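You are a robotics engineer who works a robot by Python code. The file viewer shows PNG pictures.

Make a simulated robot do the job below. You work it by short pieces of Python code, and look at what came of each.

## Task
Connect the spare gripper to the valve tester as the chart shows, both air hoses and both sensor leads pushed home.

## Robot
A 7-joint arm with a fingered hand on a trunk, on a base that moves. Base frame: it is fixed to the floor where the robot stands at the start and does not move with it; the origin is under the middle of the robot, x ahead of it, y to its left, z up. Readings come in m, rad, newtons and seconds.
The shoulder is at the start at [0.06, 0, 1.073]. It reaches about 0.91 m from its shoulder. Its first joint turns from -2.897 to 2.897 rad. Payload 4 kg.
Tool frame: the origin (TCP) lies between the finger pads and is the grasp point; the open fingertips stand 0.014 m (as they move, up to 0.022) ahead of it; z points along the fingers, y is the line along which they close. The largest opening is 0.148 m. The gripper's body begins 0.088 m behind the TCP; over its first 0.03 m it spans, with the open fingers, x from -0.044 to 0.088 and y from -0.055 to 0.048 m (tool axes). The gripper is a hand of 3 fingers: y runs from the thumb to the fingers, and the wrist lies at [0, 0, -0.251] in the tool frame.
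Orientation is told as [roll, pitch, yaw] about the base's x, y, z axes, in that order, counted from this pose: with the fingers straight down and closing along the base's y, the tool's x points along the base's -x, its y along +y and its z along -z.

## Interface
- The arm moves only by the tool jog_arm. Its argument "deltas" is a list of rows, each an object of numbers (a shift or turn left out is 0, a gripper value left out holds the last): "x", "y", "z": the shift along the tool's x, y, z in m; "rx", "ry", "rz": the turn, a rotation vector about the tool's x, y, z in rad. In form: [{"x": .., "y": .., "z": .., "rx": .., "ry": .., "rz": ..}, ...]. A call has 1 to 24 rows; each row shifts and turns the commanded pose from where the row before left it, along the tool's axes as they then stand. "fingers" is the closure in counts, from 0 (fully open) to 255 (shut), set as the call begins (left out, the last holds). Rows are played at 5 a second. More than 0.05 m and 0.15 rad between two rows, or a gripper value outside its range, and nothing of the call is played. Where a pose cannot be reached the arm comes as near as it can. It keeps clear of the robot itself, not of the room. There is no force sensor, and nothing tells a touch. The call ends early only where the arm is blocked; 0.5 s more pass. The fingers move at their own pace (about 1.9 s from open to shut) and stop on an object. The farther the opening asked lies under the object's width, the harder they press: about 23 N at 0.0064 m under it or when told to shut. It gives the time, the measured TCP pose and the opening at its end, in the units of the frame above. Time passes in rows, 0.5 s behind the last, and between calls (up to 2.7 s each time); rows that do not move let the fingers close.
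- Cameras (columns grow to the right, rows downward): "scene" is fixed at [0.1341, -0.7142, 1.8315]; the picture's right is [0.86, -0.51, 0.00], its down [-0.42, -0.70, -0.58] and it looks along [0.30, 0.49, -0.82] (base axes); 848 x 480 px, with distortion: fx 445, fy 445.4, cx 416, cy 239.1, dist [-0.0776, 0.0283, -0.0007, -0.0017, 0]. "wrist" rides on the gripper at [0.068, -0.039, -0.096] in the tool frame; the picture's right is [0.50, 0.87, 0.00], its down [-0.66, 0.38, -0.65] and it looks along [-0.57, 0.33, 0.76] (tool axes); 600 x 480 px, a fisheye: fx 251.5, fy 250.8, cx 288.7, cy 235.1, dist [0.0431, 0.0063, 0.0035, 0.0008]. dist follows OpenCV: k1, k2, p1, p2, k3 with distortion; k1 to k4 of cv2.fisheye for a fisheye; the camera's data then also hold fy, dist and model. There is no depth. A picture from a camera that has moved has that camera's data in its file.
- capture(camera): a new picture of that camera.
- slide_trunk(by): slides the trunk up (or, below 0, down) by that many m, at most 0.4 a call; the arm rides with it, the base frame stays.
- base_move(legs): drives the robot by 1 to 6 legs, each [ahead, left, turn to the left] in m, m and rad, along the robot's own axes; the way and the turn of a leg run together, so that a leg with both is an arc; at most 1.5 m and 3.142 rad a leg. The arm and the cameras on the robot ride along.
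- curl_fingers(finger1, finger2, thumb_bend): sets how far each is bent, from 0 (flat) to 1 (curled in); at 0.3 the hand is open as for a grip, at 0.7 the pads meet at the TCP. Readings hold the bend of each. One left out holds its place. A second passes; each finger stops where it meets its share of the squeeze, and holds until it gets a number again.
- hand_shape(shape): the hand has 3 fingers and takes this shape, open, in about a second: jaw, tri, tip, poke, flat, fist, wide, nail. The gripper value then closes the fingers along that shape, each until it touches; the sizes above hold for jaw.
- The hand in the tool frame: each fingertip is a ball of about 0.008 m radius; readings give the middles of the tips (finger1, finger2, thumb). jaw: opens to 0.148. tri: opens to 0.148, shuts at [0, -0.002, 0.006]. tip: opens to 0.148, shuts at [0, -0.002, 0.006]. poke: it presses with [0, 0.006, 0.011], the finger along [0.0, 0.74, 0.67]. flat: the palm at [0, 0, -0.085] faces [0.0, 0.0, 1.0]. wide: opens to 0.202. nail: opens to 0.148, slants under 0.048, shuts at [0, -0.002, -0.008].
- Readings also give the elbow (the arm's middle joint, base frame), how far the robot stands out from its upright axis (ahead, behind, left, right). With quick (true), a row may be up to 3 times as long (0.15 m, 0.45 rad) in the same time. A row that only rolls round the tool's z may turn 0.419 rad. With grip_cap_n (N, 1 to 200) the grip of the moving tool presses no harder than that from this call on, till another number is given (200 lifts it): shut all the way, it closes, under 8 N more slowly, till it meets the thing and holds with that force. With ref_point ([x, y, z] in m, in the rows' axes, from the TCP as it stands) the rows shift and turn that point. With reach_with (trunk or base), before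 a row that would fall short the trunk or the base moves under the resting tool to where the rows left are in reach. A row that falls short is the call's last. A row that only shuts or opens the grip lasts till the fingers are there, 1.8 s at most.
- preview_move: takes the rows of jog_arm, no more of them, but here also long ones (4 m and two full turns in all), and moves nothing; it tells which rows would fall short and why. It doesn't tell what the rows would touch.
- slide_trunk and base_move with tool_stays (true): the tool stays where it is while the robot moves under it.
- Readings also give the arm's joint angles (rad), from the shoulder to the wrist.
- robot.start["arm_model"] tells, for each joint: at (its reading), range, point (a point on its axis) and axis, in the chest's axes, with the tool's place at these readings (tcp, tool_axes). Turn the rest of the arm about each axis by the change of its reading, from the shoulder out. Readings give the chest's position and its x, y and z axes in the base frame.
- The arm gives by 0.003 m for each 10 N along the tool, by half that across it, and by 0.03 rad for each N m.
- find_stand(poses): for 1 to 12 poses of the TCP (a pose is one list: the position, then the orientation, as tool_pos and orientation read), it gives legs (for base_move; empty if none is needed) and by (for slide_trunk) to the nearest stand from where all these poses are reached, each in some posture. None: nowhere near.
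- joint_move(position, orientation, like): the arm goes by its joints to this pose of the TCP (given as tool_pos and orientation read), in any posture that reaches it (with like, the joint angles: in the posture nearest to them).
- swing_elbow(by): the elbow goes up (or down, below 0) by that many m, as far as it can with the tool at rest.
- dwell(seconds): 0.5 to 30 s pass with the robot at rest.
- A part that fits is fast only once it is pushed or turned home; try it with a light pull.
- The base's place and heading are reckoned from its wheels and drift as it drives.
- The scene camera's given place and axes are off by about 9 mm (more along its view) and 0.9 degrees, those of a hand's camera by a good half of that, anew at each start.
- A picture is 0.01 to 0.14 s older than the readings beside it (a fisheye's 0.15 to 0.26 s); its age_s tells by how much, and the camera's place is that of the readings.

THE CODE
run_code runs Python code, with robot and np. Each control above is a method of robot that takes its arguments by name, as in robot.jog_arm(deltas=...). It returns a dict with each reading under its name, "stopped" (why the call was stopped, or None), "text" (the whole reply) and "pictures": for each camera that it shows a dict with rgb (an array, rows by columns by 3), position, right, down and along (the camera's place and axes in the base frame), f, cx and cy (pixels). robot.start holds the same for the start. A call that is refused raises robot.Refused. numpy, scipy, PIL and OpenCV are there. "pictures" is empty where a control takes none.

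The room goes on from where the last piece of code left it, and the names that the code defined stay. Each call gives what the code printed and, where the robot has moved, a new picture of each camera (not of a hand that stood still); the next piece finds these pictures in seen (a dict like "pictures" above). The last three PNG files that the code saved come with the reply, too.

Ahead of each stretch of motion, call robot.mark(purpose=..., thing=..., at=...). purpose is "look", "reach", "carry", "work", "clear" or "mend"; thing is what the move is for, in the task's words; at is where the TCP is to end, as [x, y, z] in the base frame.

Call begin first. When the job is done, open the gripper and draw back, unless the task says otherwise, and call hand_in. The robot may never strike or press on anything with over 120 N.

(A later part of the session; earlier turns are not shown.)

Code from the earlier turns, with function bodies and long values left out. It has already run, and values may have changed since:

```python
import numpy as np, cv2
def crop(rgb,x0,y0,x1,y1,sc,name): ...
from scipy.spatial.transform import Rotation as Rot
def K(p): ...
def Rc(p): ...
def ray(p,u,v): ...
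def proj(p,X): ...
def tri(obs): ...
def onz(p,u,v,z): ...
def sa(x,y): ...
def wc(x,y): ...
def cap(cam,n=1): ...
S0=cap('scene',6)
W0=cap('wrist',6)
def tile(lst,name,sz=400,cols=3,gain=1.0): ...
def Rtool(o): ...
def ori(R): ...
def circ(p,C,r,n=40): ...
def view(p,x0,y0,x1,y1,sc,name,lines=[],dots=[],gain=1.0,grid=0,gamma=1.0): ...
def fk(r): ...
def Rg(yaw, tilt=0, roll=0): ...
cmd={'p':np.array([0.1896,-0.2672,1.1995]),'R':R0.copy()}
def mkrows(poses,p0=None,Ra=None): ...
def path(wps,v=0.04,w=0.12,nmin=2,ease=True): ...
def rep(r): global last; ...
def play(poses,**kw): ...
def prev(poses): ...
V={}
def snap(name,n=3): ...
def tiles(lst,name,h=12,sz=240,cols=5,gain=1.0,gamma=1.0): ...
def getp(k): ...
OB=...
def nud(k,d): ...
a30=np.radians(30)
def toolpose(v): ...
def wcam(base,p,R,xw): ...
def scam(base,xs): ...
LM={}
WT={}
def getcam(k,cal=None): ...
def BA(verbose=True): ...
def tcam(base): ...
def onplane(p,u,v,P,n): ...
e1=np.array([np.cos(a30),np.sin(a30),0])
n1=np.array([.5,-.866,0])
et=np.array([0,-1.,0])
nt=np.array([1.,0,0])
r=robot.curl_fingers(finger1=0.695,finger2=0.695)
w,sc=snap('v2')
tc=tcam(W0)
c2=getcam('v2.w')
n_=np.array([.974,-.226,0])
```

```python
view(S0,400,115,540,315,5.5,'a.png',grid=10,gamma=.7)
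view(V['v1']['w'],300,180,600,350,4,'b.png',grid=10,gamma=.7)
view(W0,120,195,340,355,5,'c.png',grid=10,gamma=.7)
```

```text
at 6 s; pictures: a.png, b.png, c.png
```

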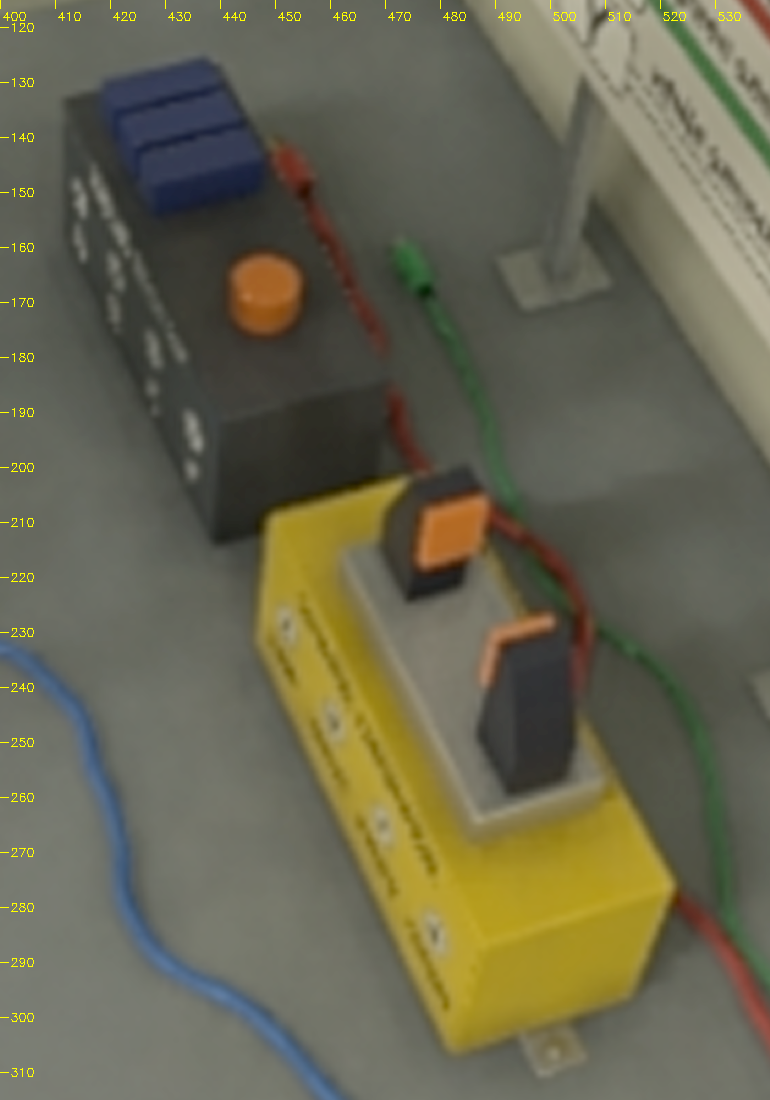

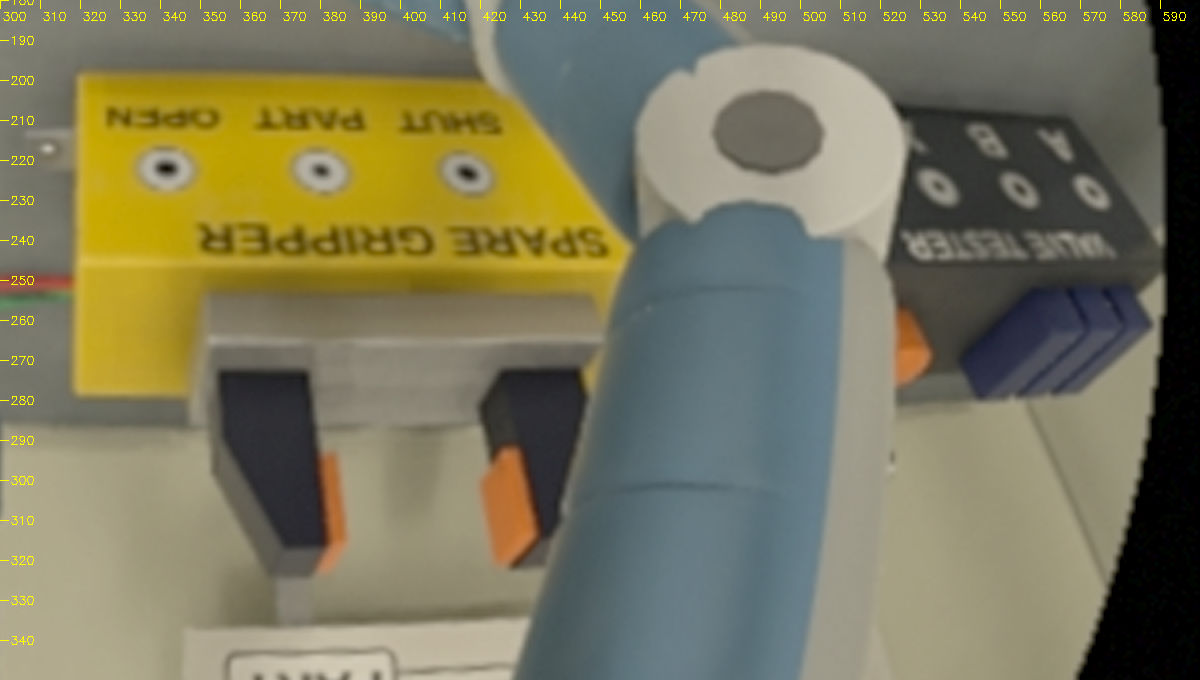

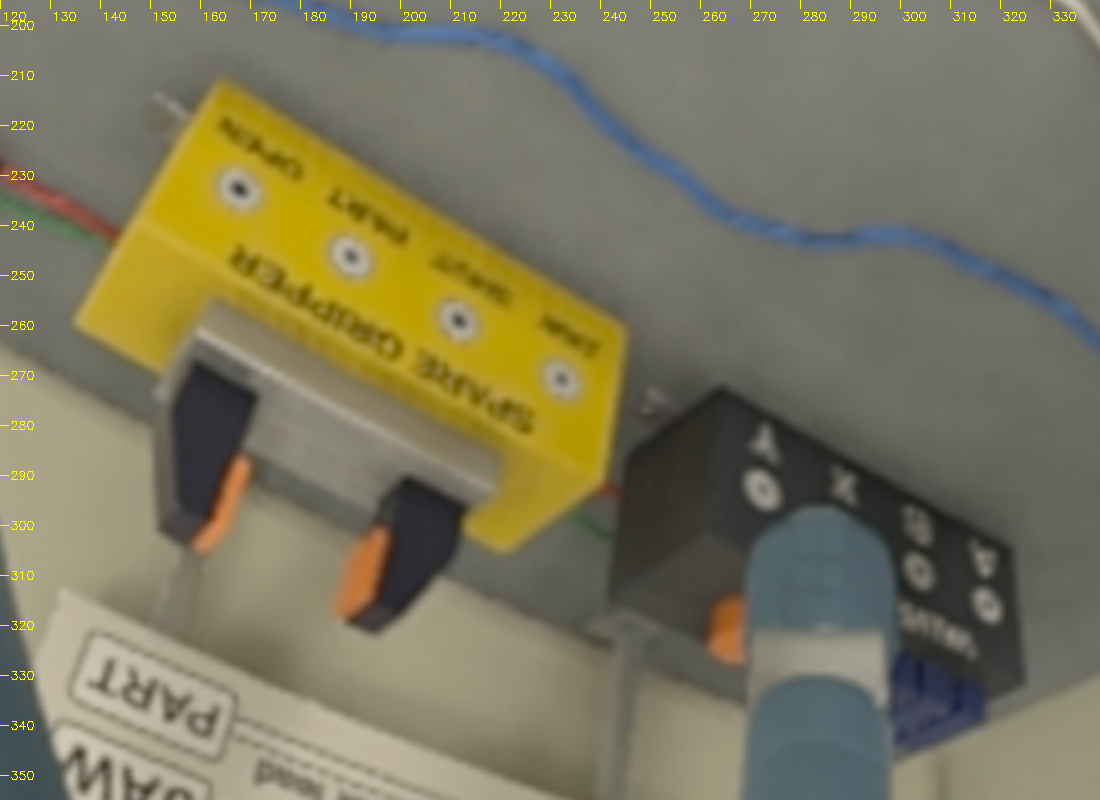

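```python
cs=getcam('v0.s');c0=getcam('v0.w');c1=getcam('v1.w')
pn=['OPEN','PART','SHUT','JAW','Y','X','B','A']
PP=np.array([LM[k] for k in pn]);U=np.linalg.svd(PP-PP.mean(0))[2][0];U*=np.sign(U[1]);U[2]=0;U/=np.linalg.norm(U);D=np.array([U[1],-U[0],0]);Z=np.array([0,0,1.])
ZT=0.853
O=LM['OPEN'].copy();O[2]=ZT;Bf=np.array([D,U,Z])
tb=lambda X:Bf@(np.array(X)-O)
print('U',U,'az',np.degrees(np.arctan2(D[1],D[0])))
for k in pn+['yb','yt','ytb','ch3','ch4','tc','pl1','pl2','cc1','cc2']: print(k,tb(LM[k]))
for nm,ob in {'rail FR':[(cs,486,264.5),(c1,351.5,265),(c0,159,261.5)],'rail FL':[(cs,462,215),(c0,219,293)],'rail RR':[(cs,510,257),(c1,347,286)],'jaw top':[(cs,491,233),(c1,369,317),(c0,152,299)],
 'yl top':[(cs,448.5,208.5),(c0,241,291)],'t FR top':[(cs,438.5,191)],'t FR bot':[(cs,439,214),(c0,264,272)],'t FL top':[(cs,411.5,133),(c0,325,332),(c1,590,246)],'t RR top':[(cs,470.5,183.5),(c0,241.5,315)],
 'valve FL':[(cs,418,129.5),(c1,588,261)],'valve RR':[(cs,448,144.5),(c1,544,279.5)],'button':[(cs,448.5,165),(c1,527,272)]}.items():
    if len(ob)>1:
        X,e=tri(ob);print(nm,tb(X),e)
for nm,uv,z in [('redL pin',(449.5,141.5),.008),('redL boot',(455.5,149.5),.008),('greenL pin',(472.5,158.5),.007),('greenL boot',(477.5,167.7),.007),('foot L',(501,165),0.003),('foot R',(548,243),.003),('redR boot',(547.8,315.5),.008),('redR pin',(556.8,334),.008),('greenR boot',(579,345),.007),('greenR pin',(588.3,363),.007),('blueL boot',(357.3,174.5),.008),('blueL pin',(351,164.7),.008),('whiteL boot',(334.5,198.5),.007),('whiteL front',(332,189.3),.007),('whiteR boot',(397.1,400),.007),('whiteR pin',(403.3,420),.007),('table back',(600,294),0),('table front',(400,468),0)]:
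    X=onz(cs,*uv,ZT+z);print(nm,X,tb(X))
X=onplane(cs,516,12,LM['ch3'],D);print('chart top',X)
```

```text
U [0.2173 0.9761 0.    ] az -12.549997278088831
OPEN [0.     0.     0.0549]
PART [-0.0008  0.058   0.0553]
SHUT [-0.0001  0.1165  0.0547]
JAW [-0.0004  0.1747  0.055 ]
Y [0.0004 0.3013 0.0544]
X [-0.0006  0.3586  0.0554]
B [0.0002 0.4184 0.0542]
A [-0.0007  0.4753  0.0547]
yb [ 0.0018 -0.032  -0.0018]
yt [ 0.0016 -0.0324  0.0969]
ytb [ 0.09   -0.0325  0.0976]
ch3 [0.2418 0.0279 0.1492]
ch4 [0.2444 0.4533 0.1444]
tc [-0.2995  0.6912 -0.0002]
pl1 [-0.2555 -0.2436  0.0043]
pl2 [ 0.0151 -0.2439  0.0038]
cc1 [ 0.0836 -0.3148  0.0012]
cc2 [ 0.2353 -0.3141  0.2659]
rail FR [0.0131 0.0117 0.1226] [0.0002, 0.0006, 0.0007]
rail FL [0.0162 0.162  0.1192] [0.0009, 0.0009]
rail RR [0.0744 0.0125 0.1205] [0.0007, 0.0007]
jaw top [0.0255 0.0342 0.1979] [0.007, 0.0062, 0.0041]
yl top [0.0002 0.208  0.097 ] [0.0007, 0.0007]
t FR bot [ 0.0027  0.2701 -0.0008] [0.0002, 0.0002]
t FL top [0.0034 0.5079 0.0951] [0.0017, 0.0014, 0.0027]
t RR top [0.0865 0.2692 0.0987] [0.0007, 0.0007]
valve FL [0.015  0.4865 0.1223] [0.001, 0.001]
valve RR [0.0732 0.4049 0.1212] [0.0009, 0.0009]
button [0.0462 0.3343 0.1189] [0.0021, 0.0021]
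redL pin [0.7904 0.1281 0.861 ] [0.1343 0.5258 0.008 ]
redL boot [0.7863 0.0885 0.861 ] [0.1388 0.4863 0.008 ]
greenL pin [0.8096 0.0301 0.86  ] [0.1743 0.4343 0.007 ]
greenL boot [ 0.7998 -0.0093  0.86  ] [0.1733 0.3937 0.007 ]
foot L [ 0.8713 -0.0341  0.856 ] [0.2484 0.385  0.003 ]
foot R [ 0.8023 -0.3295  0.856 ] [0.2453 0.0817 0.003 ]
redR boot [ 0.6579 -0.4931  0.861 ] [ 0.1399 -0.1093  0.008 ]
redR pin [ 0.6448 -0.5409  0.861 ] [ 0.1375 -0.1588  0.008 ]
greenR boot [ 0.6716 -0.5894  0.86  ] [ 0.1742 -0.2003  0.007 ]
greenR pin [ 0.66   -0.6332  0.86  ] [ 0.1724 -0.2456  0.007 ]
blueL boot [0.4764 0.1517 0.861 ] [-0.1774  0.4807  0.008 ]
blueL pin [0.4785 0.1976 0.861 ] [-0.1853  0.5259  0.008 ]
whiteL boot [0.3787 0.1035 0.86  ] [-0.2622  0.4123  0.007 ]
whiteL front [0.3875 0.1387 0.86  ] [-0.2613  0.4487  0.007 ]
whiteR boot [ 0.2495 -0.4751  0.86  ] [-0.2626 -0.1805  0.007 ]
whiteR pin [ 0.2397 -0.5178  0.86  ] [-0.2629 -0.2243  0.007 ]
table back [ 0.8149 -0.5166  0.853 ] [ 0.2983 -0.0982  0.    ]
table front [ 0.1872 -0.5936  0.853 ] [-0.2977 -0.3097  0.    ]
chart top [0.8792 0.0323 1.3027]
at 6 s; pictures: none, as the robot has not moved
```

```python
r=robot.curl_fingers(finger1=1.0,finger2=0.61,thumb_bend=0.61);rep(r)
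w,sc=snap('v2b')
view(w,100,100,500,420,3,'a.png',[circ(tc,np.array(t),.008) for t in r['fingertips']],grid=20,gamma=.8)
view(sc,430,260,530,360,9,'b.png',grid=10)
```

```text
t 7.1 stopped None pos [0.4787, -0.4444, 0.9508] meas-cmd mm [0.7 0.6 0.8] fk-cmd [ 1.2  0.9 -0.2] rot err deg [-0.1  -0.17  0.1 ]
  q [0.164, 0.963, -1.038, 1.318, 0.705, 1.011, -1.197] bend [0.87, 0.61, 0.61] tips [[-0.0168, -0.01, -0.0189], [-0.0222, 0.0135, 0.0052], [-0.0003, -0.0248, 0.006]] w 0.0183
at 7 s; pictures: scene, wrist, a.png, b.png
```

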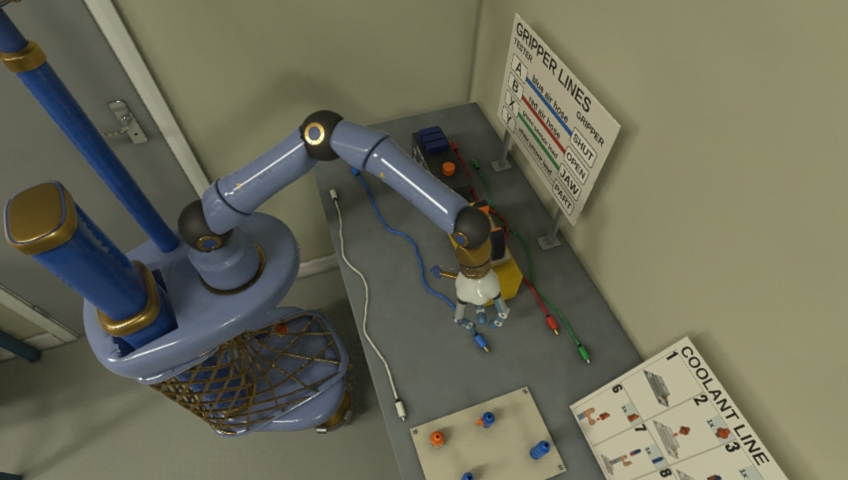

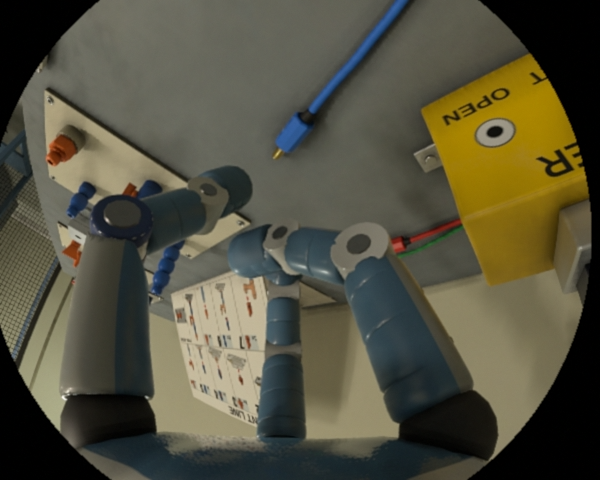

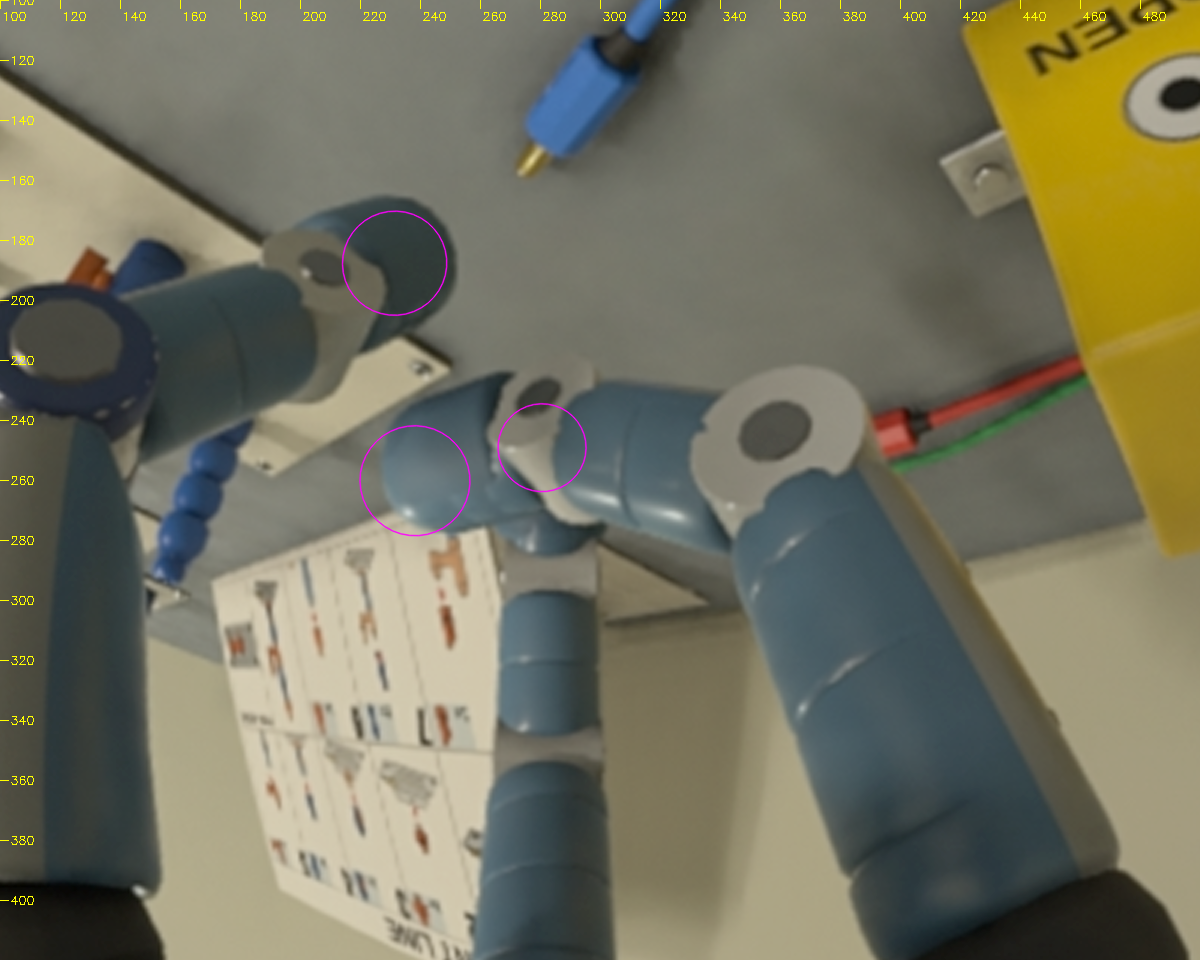

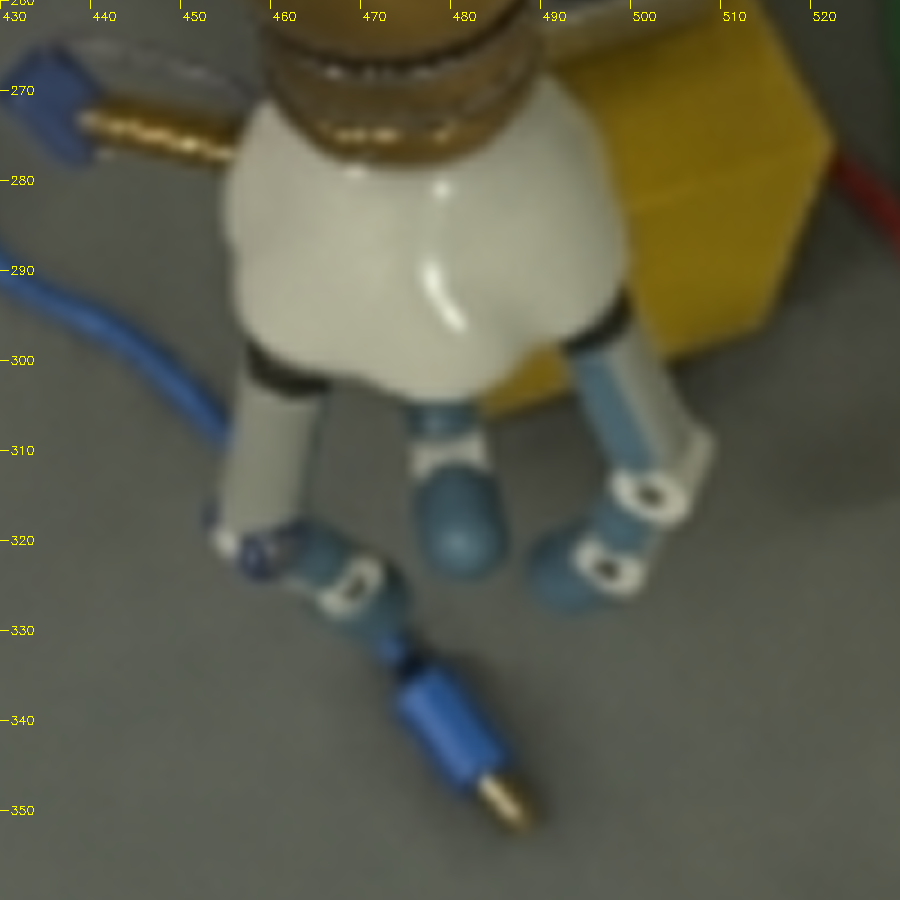

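```python
e2=np.array([-np.cos(a30),.5,0]);ez=np.array([0,0,1.])
def Rp(az,th=42,roll=0,pitch=0):
    t=np.radians(th);a=np.cos(t)*e1+np.sin(t)*ez;up=np.sin(t)*e1-np.cos(t)*ez;l=np.cross(up,a)
    return Rot.from_euler('ZYX',[az,-pitch,roll],degrees=True).as_matrix()@np.array([a,l,up])
def pinchpt(rho=.0185): return -0.5*rho*e1+.006*ez
def pose(P,az,th=42,roll=0,rho=.0185):
    R=Rp(az,th,roll);return np.array(P,float)-R@pinchpt(rho),R
def fjoints(rho):
    xs=[.010,.035,.055,.082]
    return [(.036,-.10),(np.interp(rho,xs,[.046,.058,.067,.067]),np.interp(rho,xs,[-.045,-.049,-.053,-.053])),(np.interp(rho,xs,[.033,.05,.0667,.079]),np.interp(rho,xs,[-.014,-.017,-.0194,-.021])),(rho,.006)]
def handsph(rho=.025):
    C=[];nm=[]
    for e,J,n in((e2,fjoints(rho),'f2'),(et,fjoints(rho),'th'),(e1,[(.036,-.1),(.031,-.044),(.008,-.017),(-.0195,-.019)],'f1')):
        rr=[.015,.014,.011,.008]
        for i in range(3):
            for t in np.linspace(0,1,5):
                a=np.array(J[i])*(1-t)+np.array(J[i+1])*t;C.append([*(a[0]*e+a[1]*ez),rr[i]*(1-t)+rr[i+1]*t]);nm.append(n+str(i))
    for z,rr in((-.125,.05),(-.16,.042),(-.2,.042),(-.251,.05)): C.append([0,0,z,rr]);nm.append('palm%.2f'%z)
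    for t in(0,.5,1): C.append([.073-.035*t,-.041+.02*t,-.105-.035*t,.017-.007*t]);nm.append('cam')
    return np.array(C),nm
BOX={'yellow':([0,-.032,0],[.09,.208,.098]),'rail':([.013,.011,.09],[.076,.164,.123]),'jaws':([.02,.015,.12],[.07,.16,.205]),'tester':([0,.269,0],[.09,.508,.098]),'valves':([.013,.40,.09],[.075,.49,.124]),'button':([.026,.314,.09],[.066,.354,.122]),
 'chart':([.238,.02,.14],[.25,.46,.455]),'postR':([.235,.07,0],[.26,.095,.15]),'postL':([.235,.372,0],[.26,.398,.15]),'wall':([.31,-2,-1],[.5,2,2]),'plate':([-.257,-.45,0],[.016,-.243,.005]),'nozzles':([-.23,-.42,0],[0,-.265,.09]),'cchart':([.08,-.8,0],[.29,-.312,.27]),'table':([-.3,-2,-.03],[.3,.69,0])}
def clear(poses,rho=.025,skip=(),top=4):
    C,nm=handsph(rho);best={}
    for i,(p,R) in enumerate(poses):
        X=(p+C[:,:3]@R.T-O)@Bf.T
        for k,(lo,hi) in BOX.items():
            if k in skip: continue
            q=np.maximum(np.array(lo)-X,X-np.array(hi));d=np.linalg.norm(np.maximum(q,0),axis=1)+np.minimum(q.max(1),0)-C[:,3];j=d.argmin()
            if k not in best or d[j]<best[k][0]: best[k]=(round(float(d[j]),4),nm[j],i)
    print('clear',sorted(best.items(),key=lambda a:a[1][0])[:top])
Pg=np.array([0.4807,-0.4545,0.8616])
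for az in(-90,-85,-80): clear([pose(Pg,az)])
def spinpath(p1,R1,zlift=0):
    pass
pg,Rgp=pose(Pg+[0,0.004,.04],-85)
mid=Rp(-87,18)
Rm1=cmd['R']@Rot.from_rotvec([0,0,np.radians(75)]).as_matrix()
print(np.degrees(Rot.from_matrix(cmd['R'].T@mid).as_rotvec()))
ps=path([(cmd['p']+[-.004,0,0],Rm1),(cmd['p']+[-.003,-.004,-.012],Rp(-87,24)@Rot.from_rotvec([0,0,-.25]).as_matrix()),(pg,Rgp)],w=.145);print(len(ps));clear(ps);r=prev(ps)
```

```text
clear [('table', (-0.0016, 'f22', 0)), ('yellow', (0.0047, 'th0', 0)), ('rail', (0.0335, 'palm-0.12', 0)), ('jaws', (0.0419, 'palm-0.12', 0))]
clear [('table', (-0.0016, 'f22', 0)), ('yellow', (0.0074, 'th0', 0)), ('rail', (0.0403, 'palm-0.12', 0)), ('jaws', (0.0485, 'cam', 0))]
clear [('table', (-0.0016, 'f22', 0)), ('yellow', (0.0095, 'th0', 0)), ('rail', (0.0427, 'cam', 0)), ('jaws', (0.0482, 'cam', 0))]
[ -0.1079   0.4028 149.0485]
21
clear [('yellow', (0.0051, 'th0', 20)), ('jaws', (0.0171, 'cam', 11)), ('table', (0.0384, 'f22', 20)), ('rail', (0.0439, 'palm-0.12', 20))]
every row is in reach
fingertips at the last pose, as now bent (base frame): [[0.479, -0.426, 0.913], [0.458, -0.45, 0.9], [0.502, -0.446, 0.9]]
at 7 s; pictures: scene, wrist
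```

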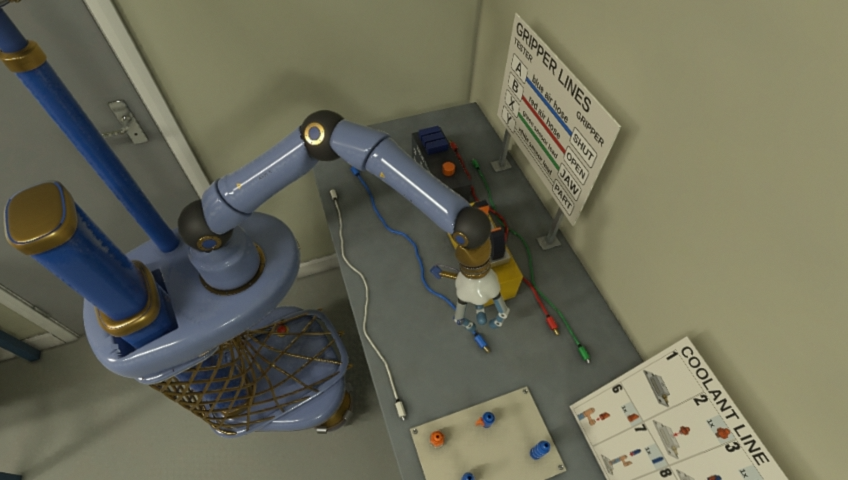

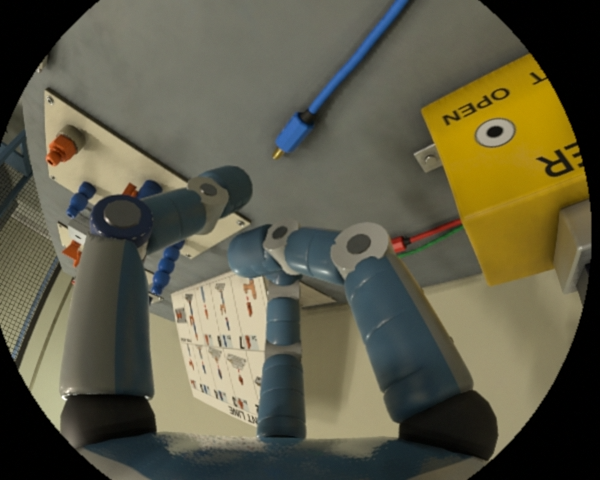

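```python
pg,Rgp=pose(Pg+[-.005,-0.002,.04],-86)
ps=path([(cmd['p']+[-.012,-.004,0],Rm1),(cmd['p']+[-.011,-.010,-.012],Rp(-87,24)@Rot.from_rotvec([0,0,-.25]).as_matrix()),(pg,Rgp)],w=.145);print(len(ps));clear(ps)
r=play(ps)
w,sc=snap('v3')
c3=getcam('v3.w')
view(w,0,0,600,480,2,'a.png',[circ(tc,np.array(t),.008) for t in r['fingertips']],dots=[proj(c3,[LM[k] for k in ['pl1','pl2','bb','wb','cc1','cc2']])],grid=20)
view(sc,400,220,560,380,6,'b.png',grid=10)
```

```text
21
clear [('yellow', (0.0121, 'th0', 20)), ('jaws', (0.0264, 'cam', 11)), ('table', (0.0384, 'f22', 20)), ('rail', (0.0487, 'palm-0.12', 20))]
t 11.8 stopped None pos [0.4769, -0.46, 0.9125] meas-cmd mm [ 1.  -0.6  0.3] fk-cmd [-0.2 -0.7 -0.4] rot err deg [-0.09 -0.15 -0.14]
  q [-0.176, 1.346, -1.428, 1.66, 1.302, 0.679, 1.131] bend [1.0, 0.61, 0.62] tips [[-0.018, -0.0118, -0.0448], [-0.0222, 0.0135, 0.0052], [-0.0006, -0.0173, -0.0004]] w 0.0328
at 12 s; pictures: scene, wrist, a.png, b.png
```

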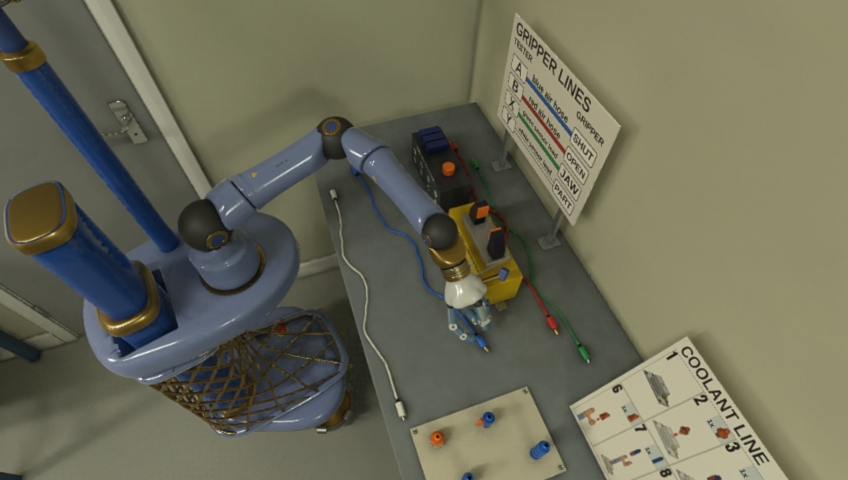

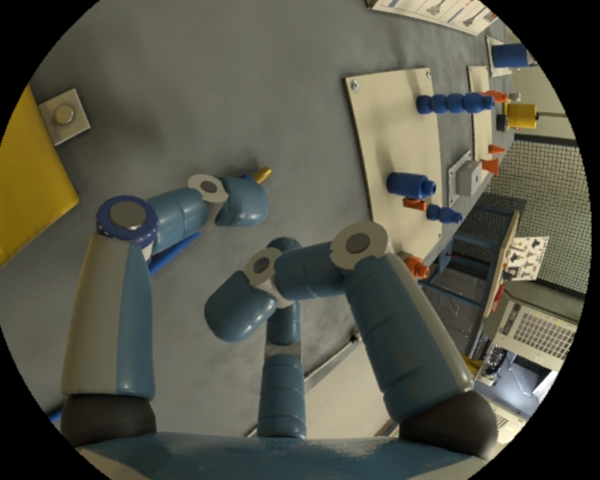

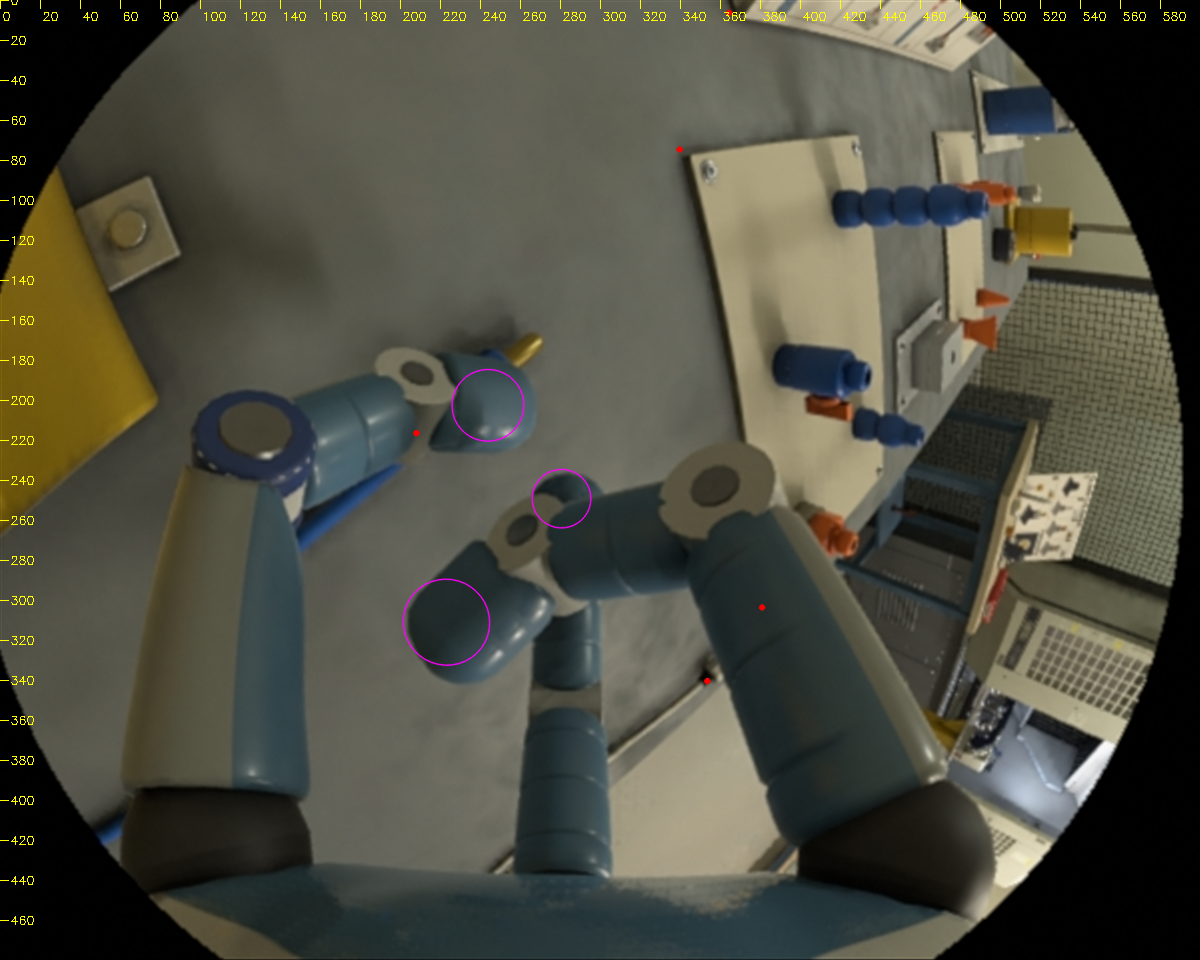

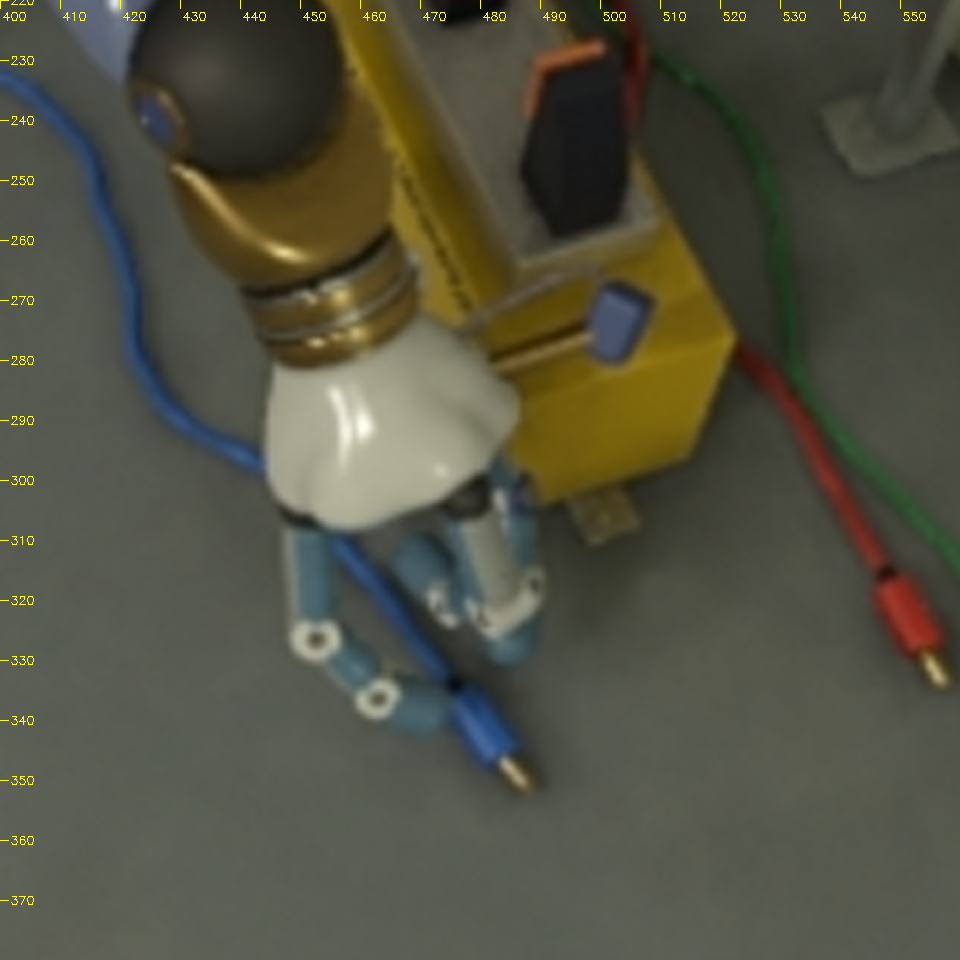

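```python
OB['v3.w']={'pl2':(345,77),'yb':(79,201),'bolt':(63.5,114),'bpin':(270.5,169.5),'sc2':(355,85.3),'pl3':(428.5,67.5),'sc3':(428,73.5),'tab1':(74.5,88),'tab2':(90,127)}
OB['v2.w'].update({'bpin':(274.3,157.5),'sc2':(240,222.3),'pl3':(190.7,258.3),'sc3':(187.5,255.3),'tab1':(423,172),'tab2':(413.3,153.5),'sc1':(49.5,100)})
OB['v1.w'].update({'bpin':(248,185.7),'sc2':(196,204),'sc1':(140,62.5),'tab1':(307,222),'tab2':(306,212.5)})
OB['v0.s'].update({'bpin':(488.6,351.7),'sc2':(524.8,391),'sc1':(414.7,431),'pl3':(567,470),'sc3':(561.5,468.5)})
OB['v0.w'].update({'bpin':(126.5,175.2),'sc1':(126.3,57.3)})
new=['bpin','sc1','sc2','sc3','pl3','tab1','tab2']
tiles([(getp(k),*OB[k][l],k[:4]+l) for k in OB for l in OB[k] if l in new or k=='v3.w'],'a.png',h=10,sz=200,cols=6,gamma=.8)
view(V['v3']['w'],80,150,320,350,5,'b.png',grid=10,gamma=.7)
```

```text
at 12 s; pictures: a.png, b.png
```

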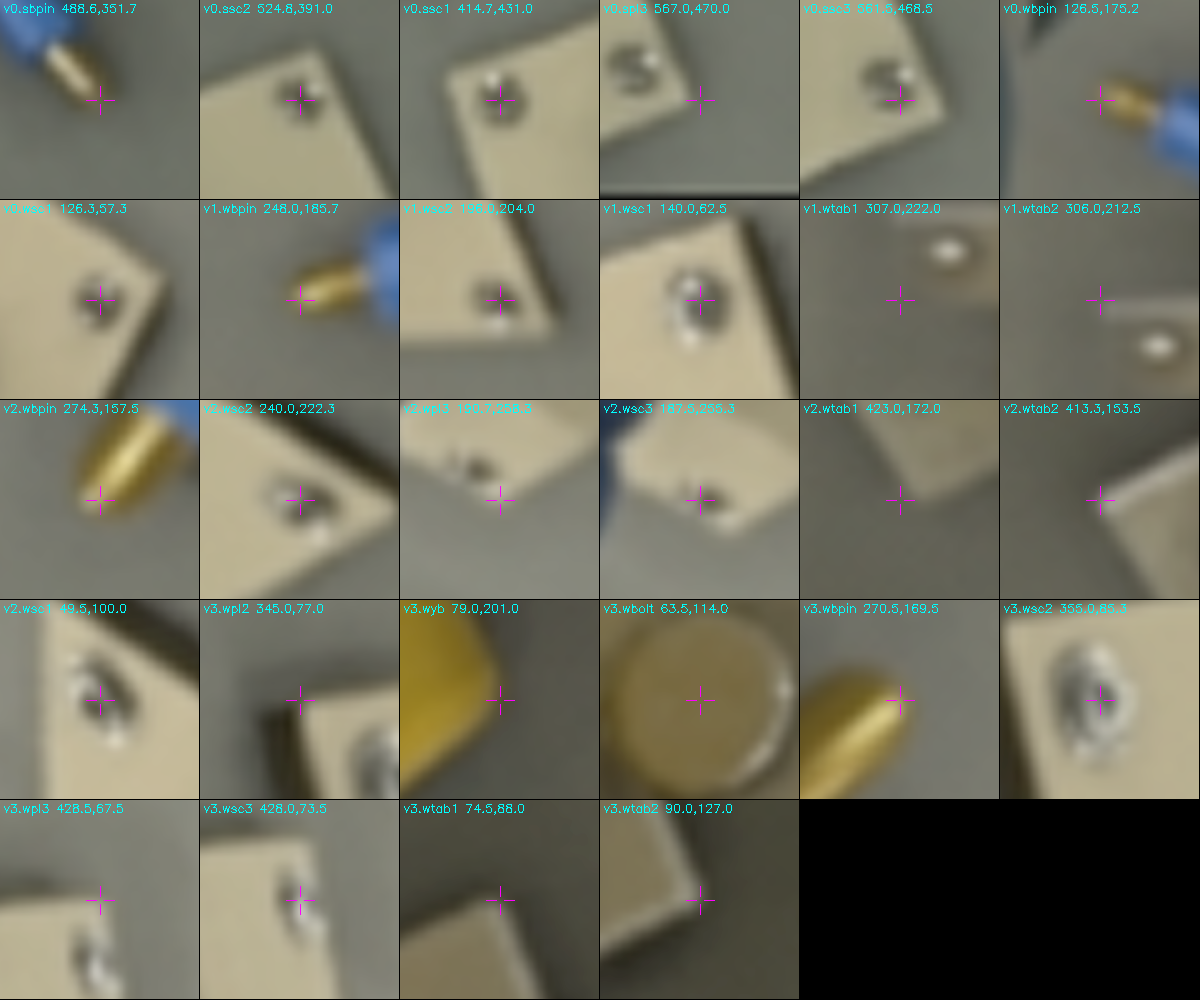

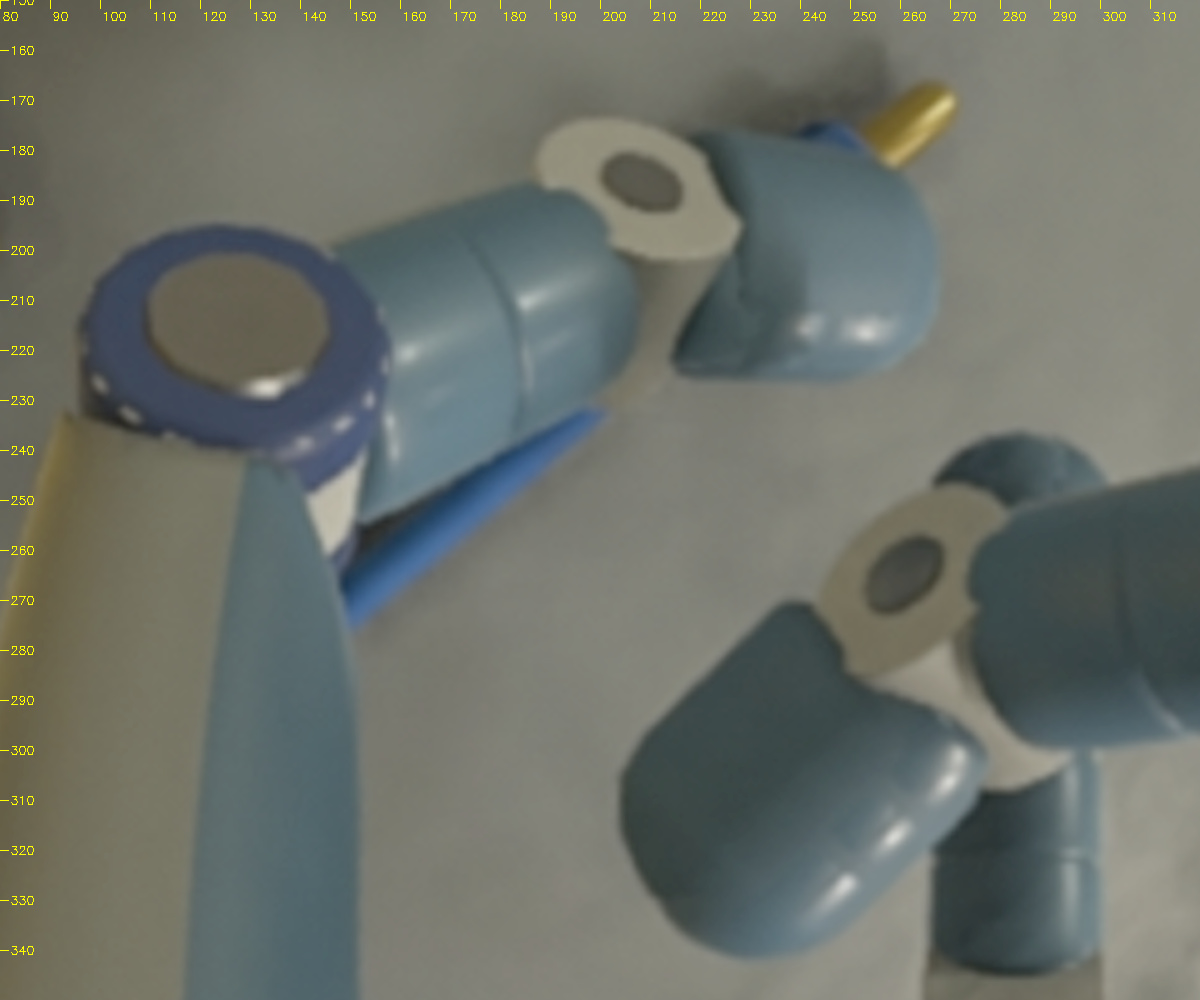

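```python
nud('v0.s',{'sc2':(2,0),'sc1':(1,-1),'pl3':(-9,1),'sc3':(-10,-14)})
nud('v0.w',{'sc1':(1,1)})
nud('v1.w',{'bpin':(-5,-1),'sc2':(-2,3),'sc1':(-3,2),'tab2':(0,0)});del OB['v1.w']['tab1']
nud('v2.w',{'sc2':(4,5),'pl3':(0,5),'sc3':(2,6),'tab1':(22,3),'tab2':(-5,2),'sc1':(3,0)})
nud('v3.w',{'pl2':(-2,3),'yb':(3,-5),'bolt':(3,1),'bpin':(-3,0),'sc2':(0,2),'pl3':(3,-6),'sc3':(2,2),'tab1':(-2,-3),'tab2':(4,2)})
BA()
def setframe():
    global U,D,O,Bf,ZT,tc
    PP=np.array([LM[k] for k in pn]);U=np.linalg.svd(PP-PP.mean(0))[2][0];U*=np.sign(U[1]);U[2]=0;U/=np.linalg.norm(U);D=np.array([U[1],-U[0],0])
    ZT=PP[:,2].mean()-.0549;O=LM['OPEN'].copy();O[2]=ZT;Bf=np.array([D,U,Z]);tc=tcam(W0)
    print('ZT',ZT,'az',np.degrees(np.arctan2(D[1],D[0])))
setframe();clear(ps)
for k,n in(('v2','a.png'),('v3','b.png')):
    view(V[k]['w'],150,130,390,350,5,n,[circ(tc,np.array(t),.008) for t in V[k]['r']['fingertips']],grid=20,gamma=.7)
```

```text
cost 21.2 n 94 xw [-0.0068  0.0061  0.0049  0.0017 -0.0029  0.0069] +- [0.0008 0.0007 0.0028 0.0019 0.0032 0.0034] 
xs [ 0.0101  0.0018 -0.0051  0.0054 -0.011  -0.0068] +- [0.0064 0.0033 0.0043 0.004  0.0059 0.0049]
v0.s {'yb': [-0.5, 0.9], 'ch4': [0.5, 0.8]}
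v0.w {'ch4': [0.8, 0.8]}
v1.w {}
v2.w {}
v3.w {}
v0 [-0.0001  0.0001 -0.      0.0006  0.0001  0.0009]
v1 [-0.0002  0.0004 -0.0005  0.0008  0.0007 -0.0005]
v2 [ 0.0001 -0.0006  0.0007 -0.001  -0.0001 -0.0004]
v3 [ 0.0002  0.     -0.0001  0.0004 -0.0001  0.0004]
A [0.6462 0.1017 0.9078] [3.5 3.3 3.8]
B [0.6346 0.0464 0.9073] [3.2 2.9 3.7]
JAW [ 0.5806 -0.1895  0.908 ] [2.1 1.9 3.4]
OPEN [ 0.5427 -0.3587  0.9079] [1.3 1.6 3. ]
PART [ 0.5547 -0.3024  0.9083] [1.6 1.7 3.1]
SHUT [ 0.5681 -0.2459  0.9077] [1.8 1.7 3.2]
X [ 0.6206 -0.0113  0.9085] [3.  2.9 3.7]
Y [ 0.6091 -0.067   0.9074] [2.8 2.4 3.7]
bb [ 0.4784 -0.443   0.8618] [0.7 1.6 2.9]
bolt [ 0.5786 -0.4127  0.853 ] [1.2 1.7 3.2]
bpin [ 0.4794 -0.4919  0.8602] [0.5 1.5 2.6]
cc1 [ 0.5547 -0.6817  0.8545] [1.7 2.7 3.2]
cc2 [ 0.7019 -0.7146  1.1169] [2.1 2.7 2.9]
ch3 [ 0.783  -0.3847  1.0013] [4.  2.8 3.7]
ch4 [0.8788 0.0267 0.9965] [8.1 6.5 6.8]
pl1 [ 0.242  -0.5387  0.8574] [0.8 1.1 2.8]
pl2 [ 0.5041 -0.5982  0.8569] [0.7 1.9 2.7]
pl3 [ 0.4645 -0.7739  0.8572] [1.3 2.3 2.9]
sc1 [ 0.249  -0.5497  0.858 ] [0.8 1.1 2.8]
sc2 [ 0.4937 -0.605   0.8581] [0.7 1.9 2.7]
sc3 [ 0.4577 -0.7634  0.8584] [1.3 2.2 2.8]
tab1 [ 0.5871 -0.4247  0.8529] [1.1 1.7 3. ]
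tab2 [ 0.5638 -0.4198  0.853 ] [0.9 1.7 2.8]
tc [0.4044 0.3775 0.8528] [ 7.3 18.  14.1]
wb [ 0.2493 -0.4767  0.8629] [0.7 1.2 3.3]
yb [ 0.5377 -0.3902  0.8511] [0.8 1.6 2.9]
yt [ 0.5373 -0.3905  0.9494] [2.7 1.8 3.3]
ytb [ 0.6227 -0.4099  0.9502] [2.7 2.1 2.9]
ZT 0.8529820171902636 az -12.742488337898985
clear [('yellow', (0.0088, 'th0', 20)), ('jaws', (0.0228, 'cam', 11)), ('table', (0.0384, 'f22', 20)), ('rail', (0.0458, 'palm-0.12', 20))]
at 12 s; pictures: a.png, b.png
```

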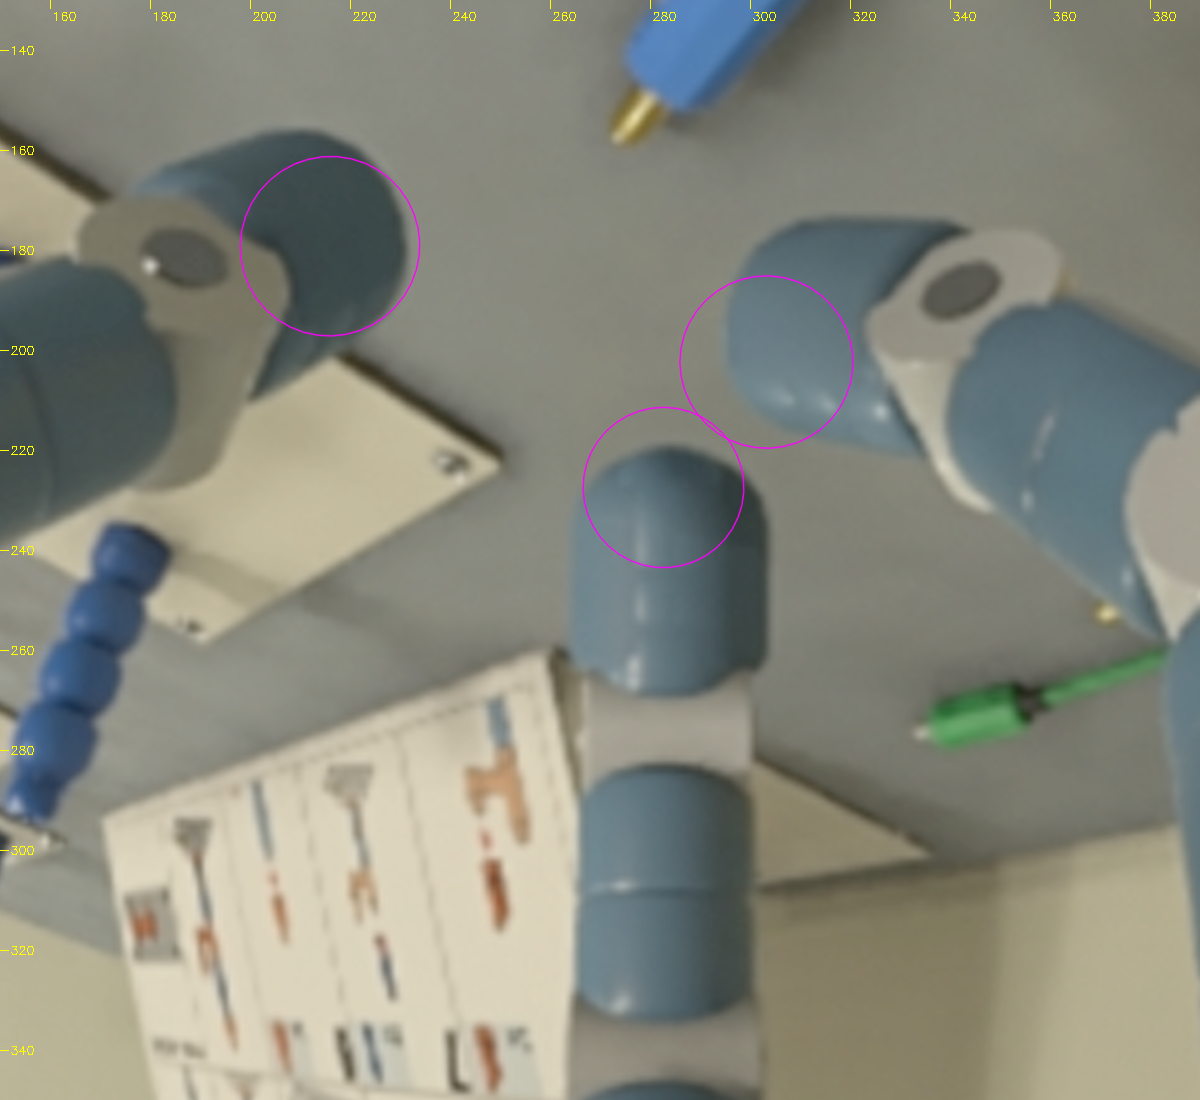

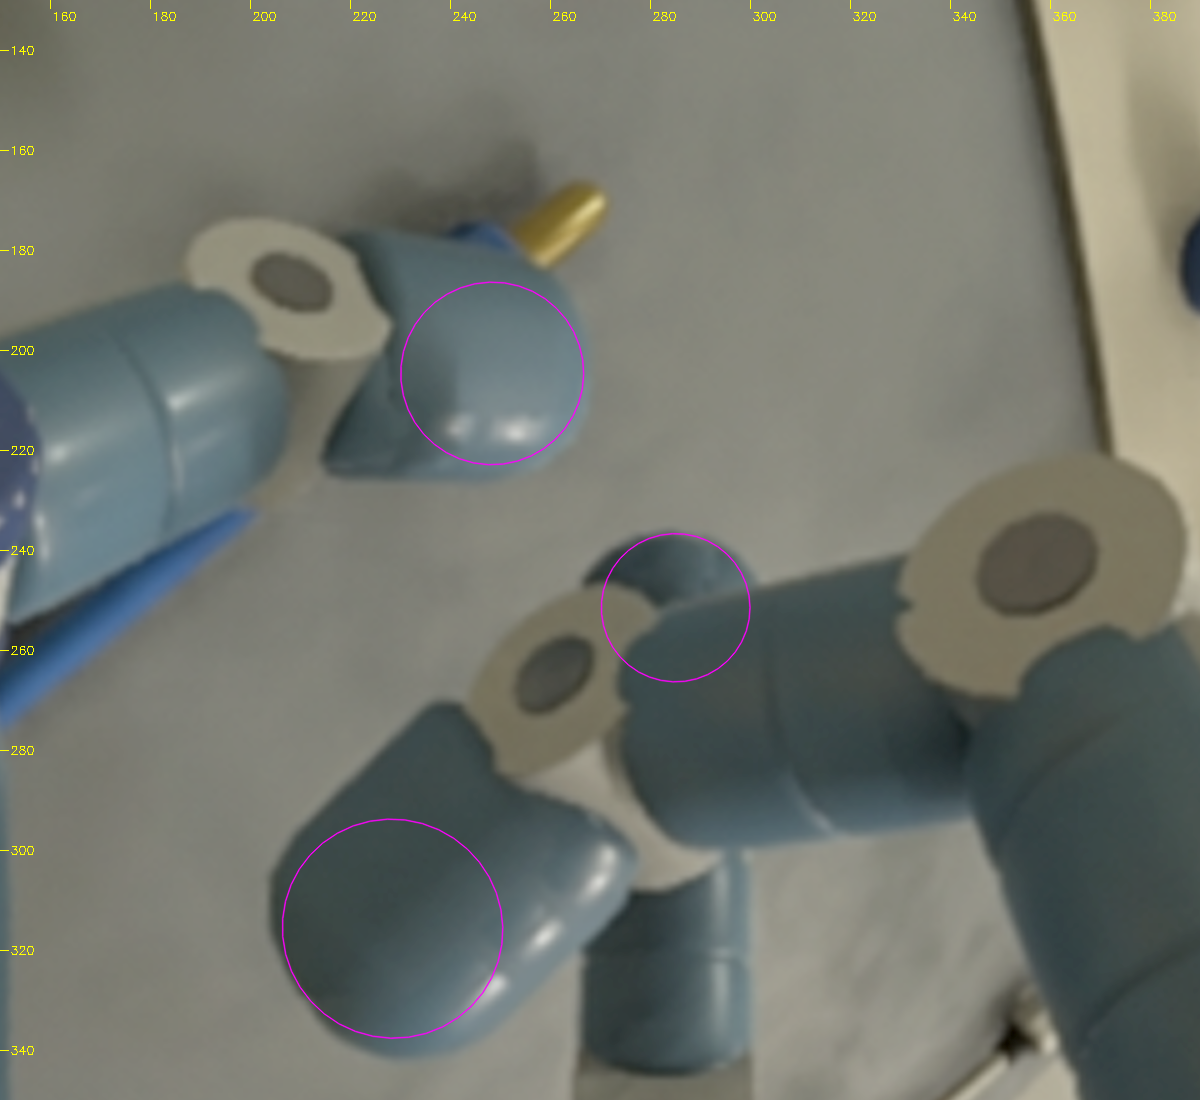

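```python
p3,R3=V['v3']['tp']
for nm,uv in [('collar out',(61,420)),('collar in',(155,425)),('collar mid',(108,418)),('link out low',(62,390)),('link out mid',(72,310)),('link out top',(92,238)),('link in top',(150,280))]:
    X=onplane(tc,*uv,np.zeros(3),nt);print(nm,X,tb(p3+R3@X))
for nm,uv,hw in [('pip',(127.7,214.3),.011),('dip',(208.3,186.5),.010)]:
    X=onplane(tc,*uv,nt*hw,nt);X[0]=0;print(nm,X,tb(p3+R3@X))
for nm,uv,hw in [('f1pip',(357.5,242.5),.0105),('f1dip',(261,265),.009)]:
    X=onplane(tc,*uv,n1*hw,n1);print(nm,X@e1,X[2])
```

```text
collar out [ 0.     -0.0471 -0.0925] [-0.0265 -0.0255  0.1121]
collar in [ 0.     -0.0288 -0.0876] [-0.0388 -0.0397  0.1145]
collar mid [ 0.     -0.0384 -0.0889] [-0.0321 -0.0331  0.1123]
link out low [ 0.     -0.0491 -0.0868] [-0.024  -0.028   0.1072]
link out mid [ 0.     -0.0547 -0.0695] [-0.0166 -0.0357  0.0925]
link out top [ 0.     -0.0609 -0.0481] [-0.0079 -0.0457  0.0745]
link in top [ 0.     -0.0402 -0.0532] [-0.0239 -0.0549  0.0852]
pip [ 0.     -0.052  -0.0443] [-0.0136 -0.0535  0.0747]
dip [ 0.     -0.0358 -0.016 ] [-0.02   -0.0815  0.0591]
f1pip 0.030290162080068277 -0.04198777701612114
f1dip -0.002807608454875898 -0.034114174946030904
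at 12 s; pictures: none, as the robot has not moved
```

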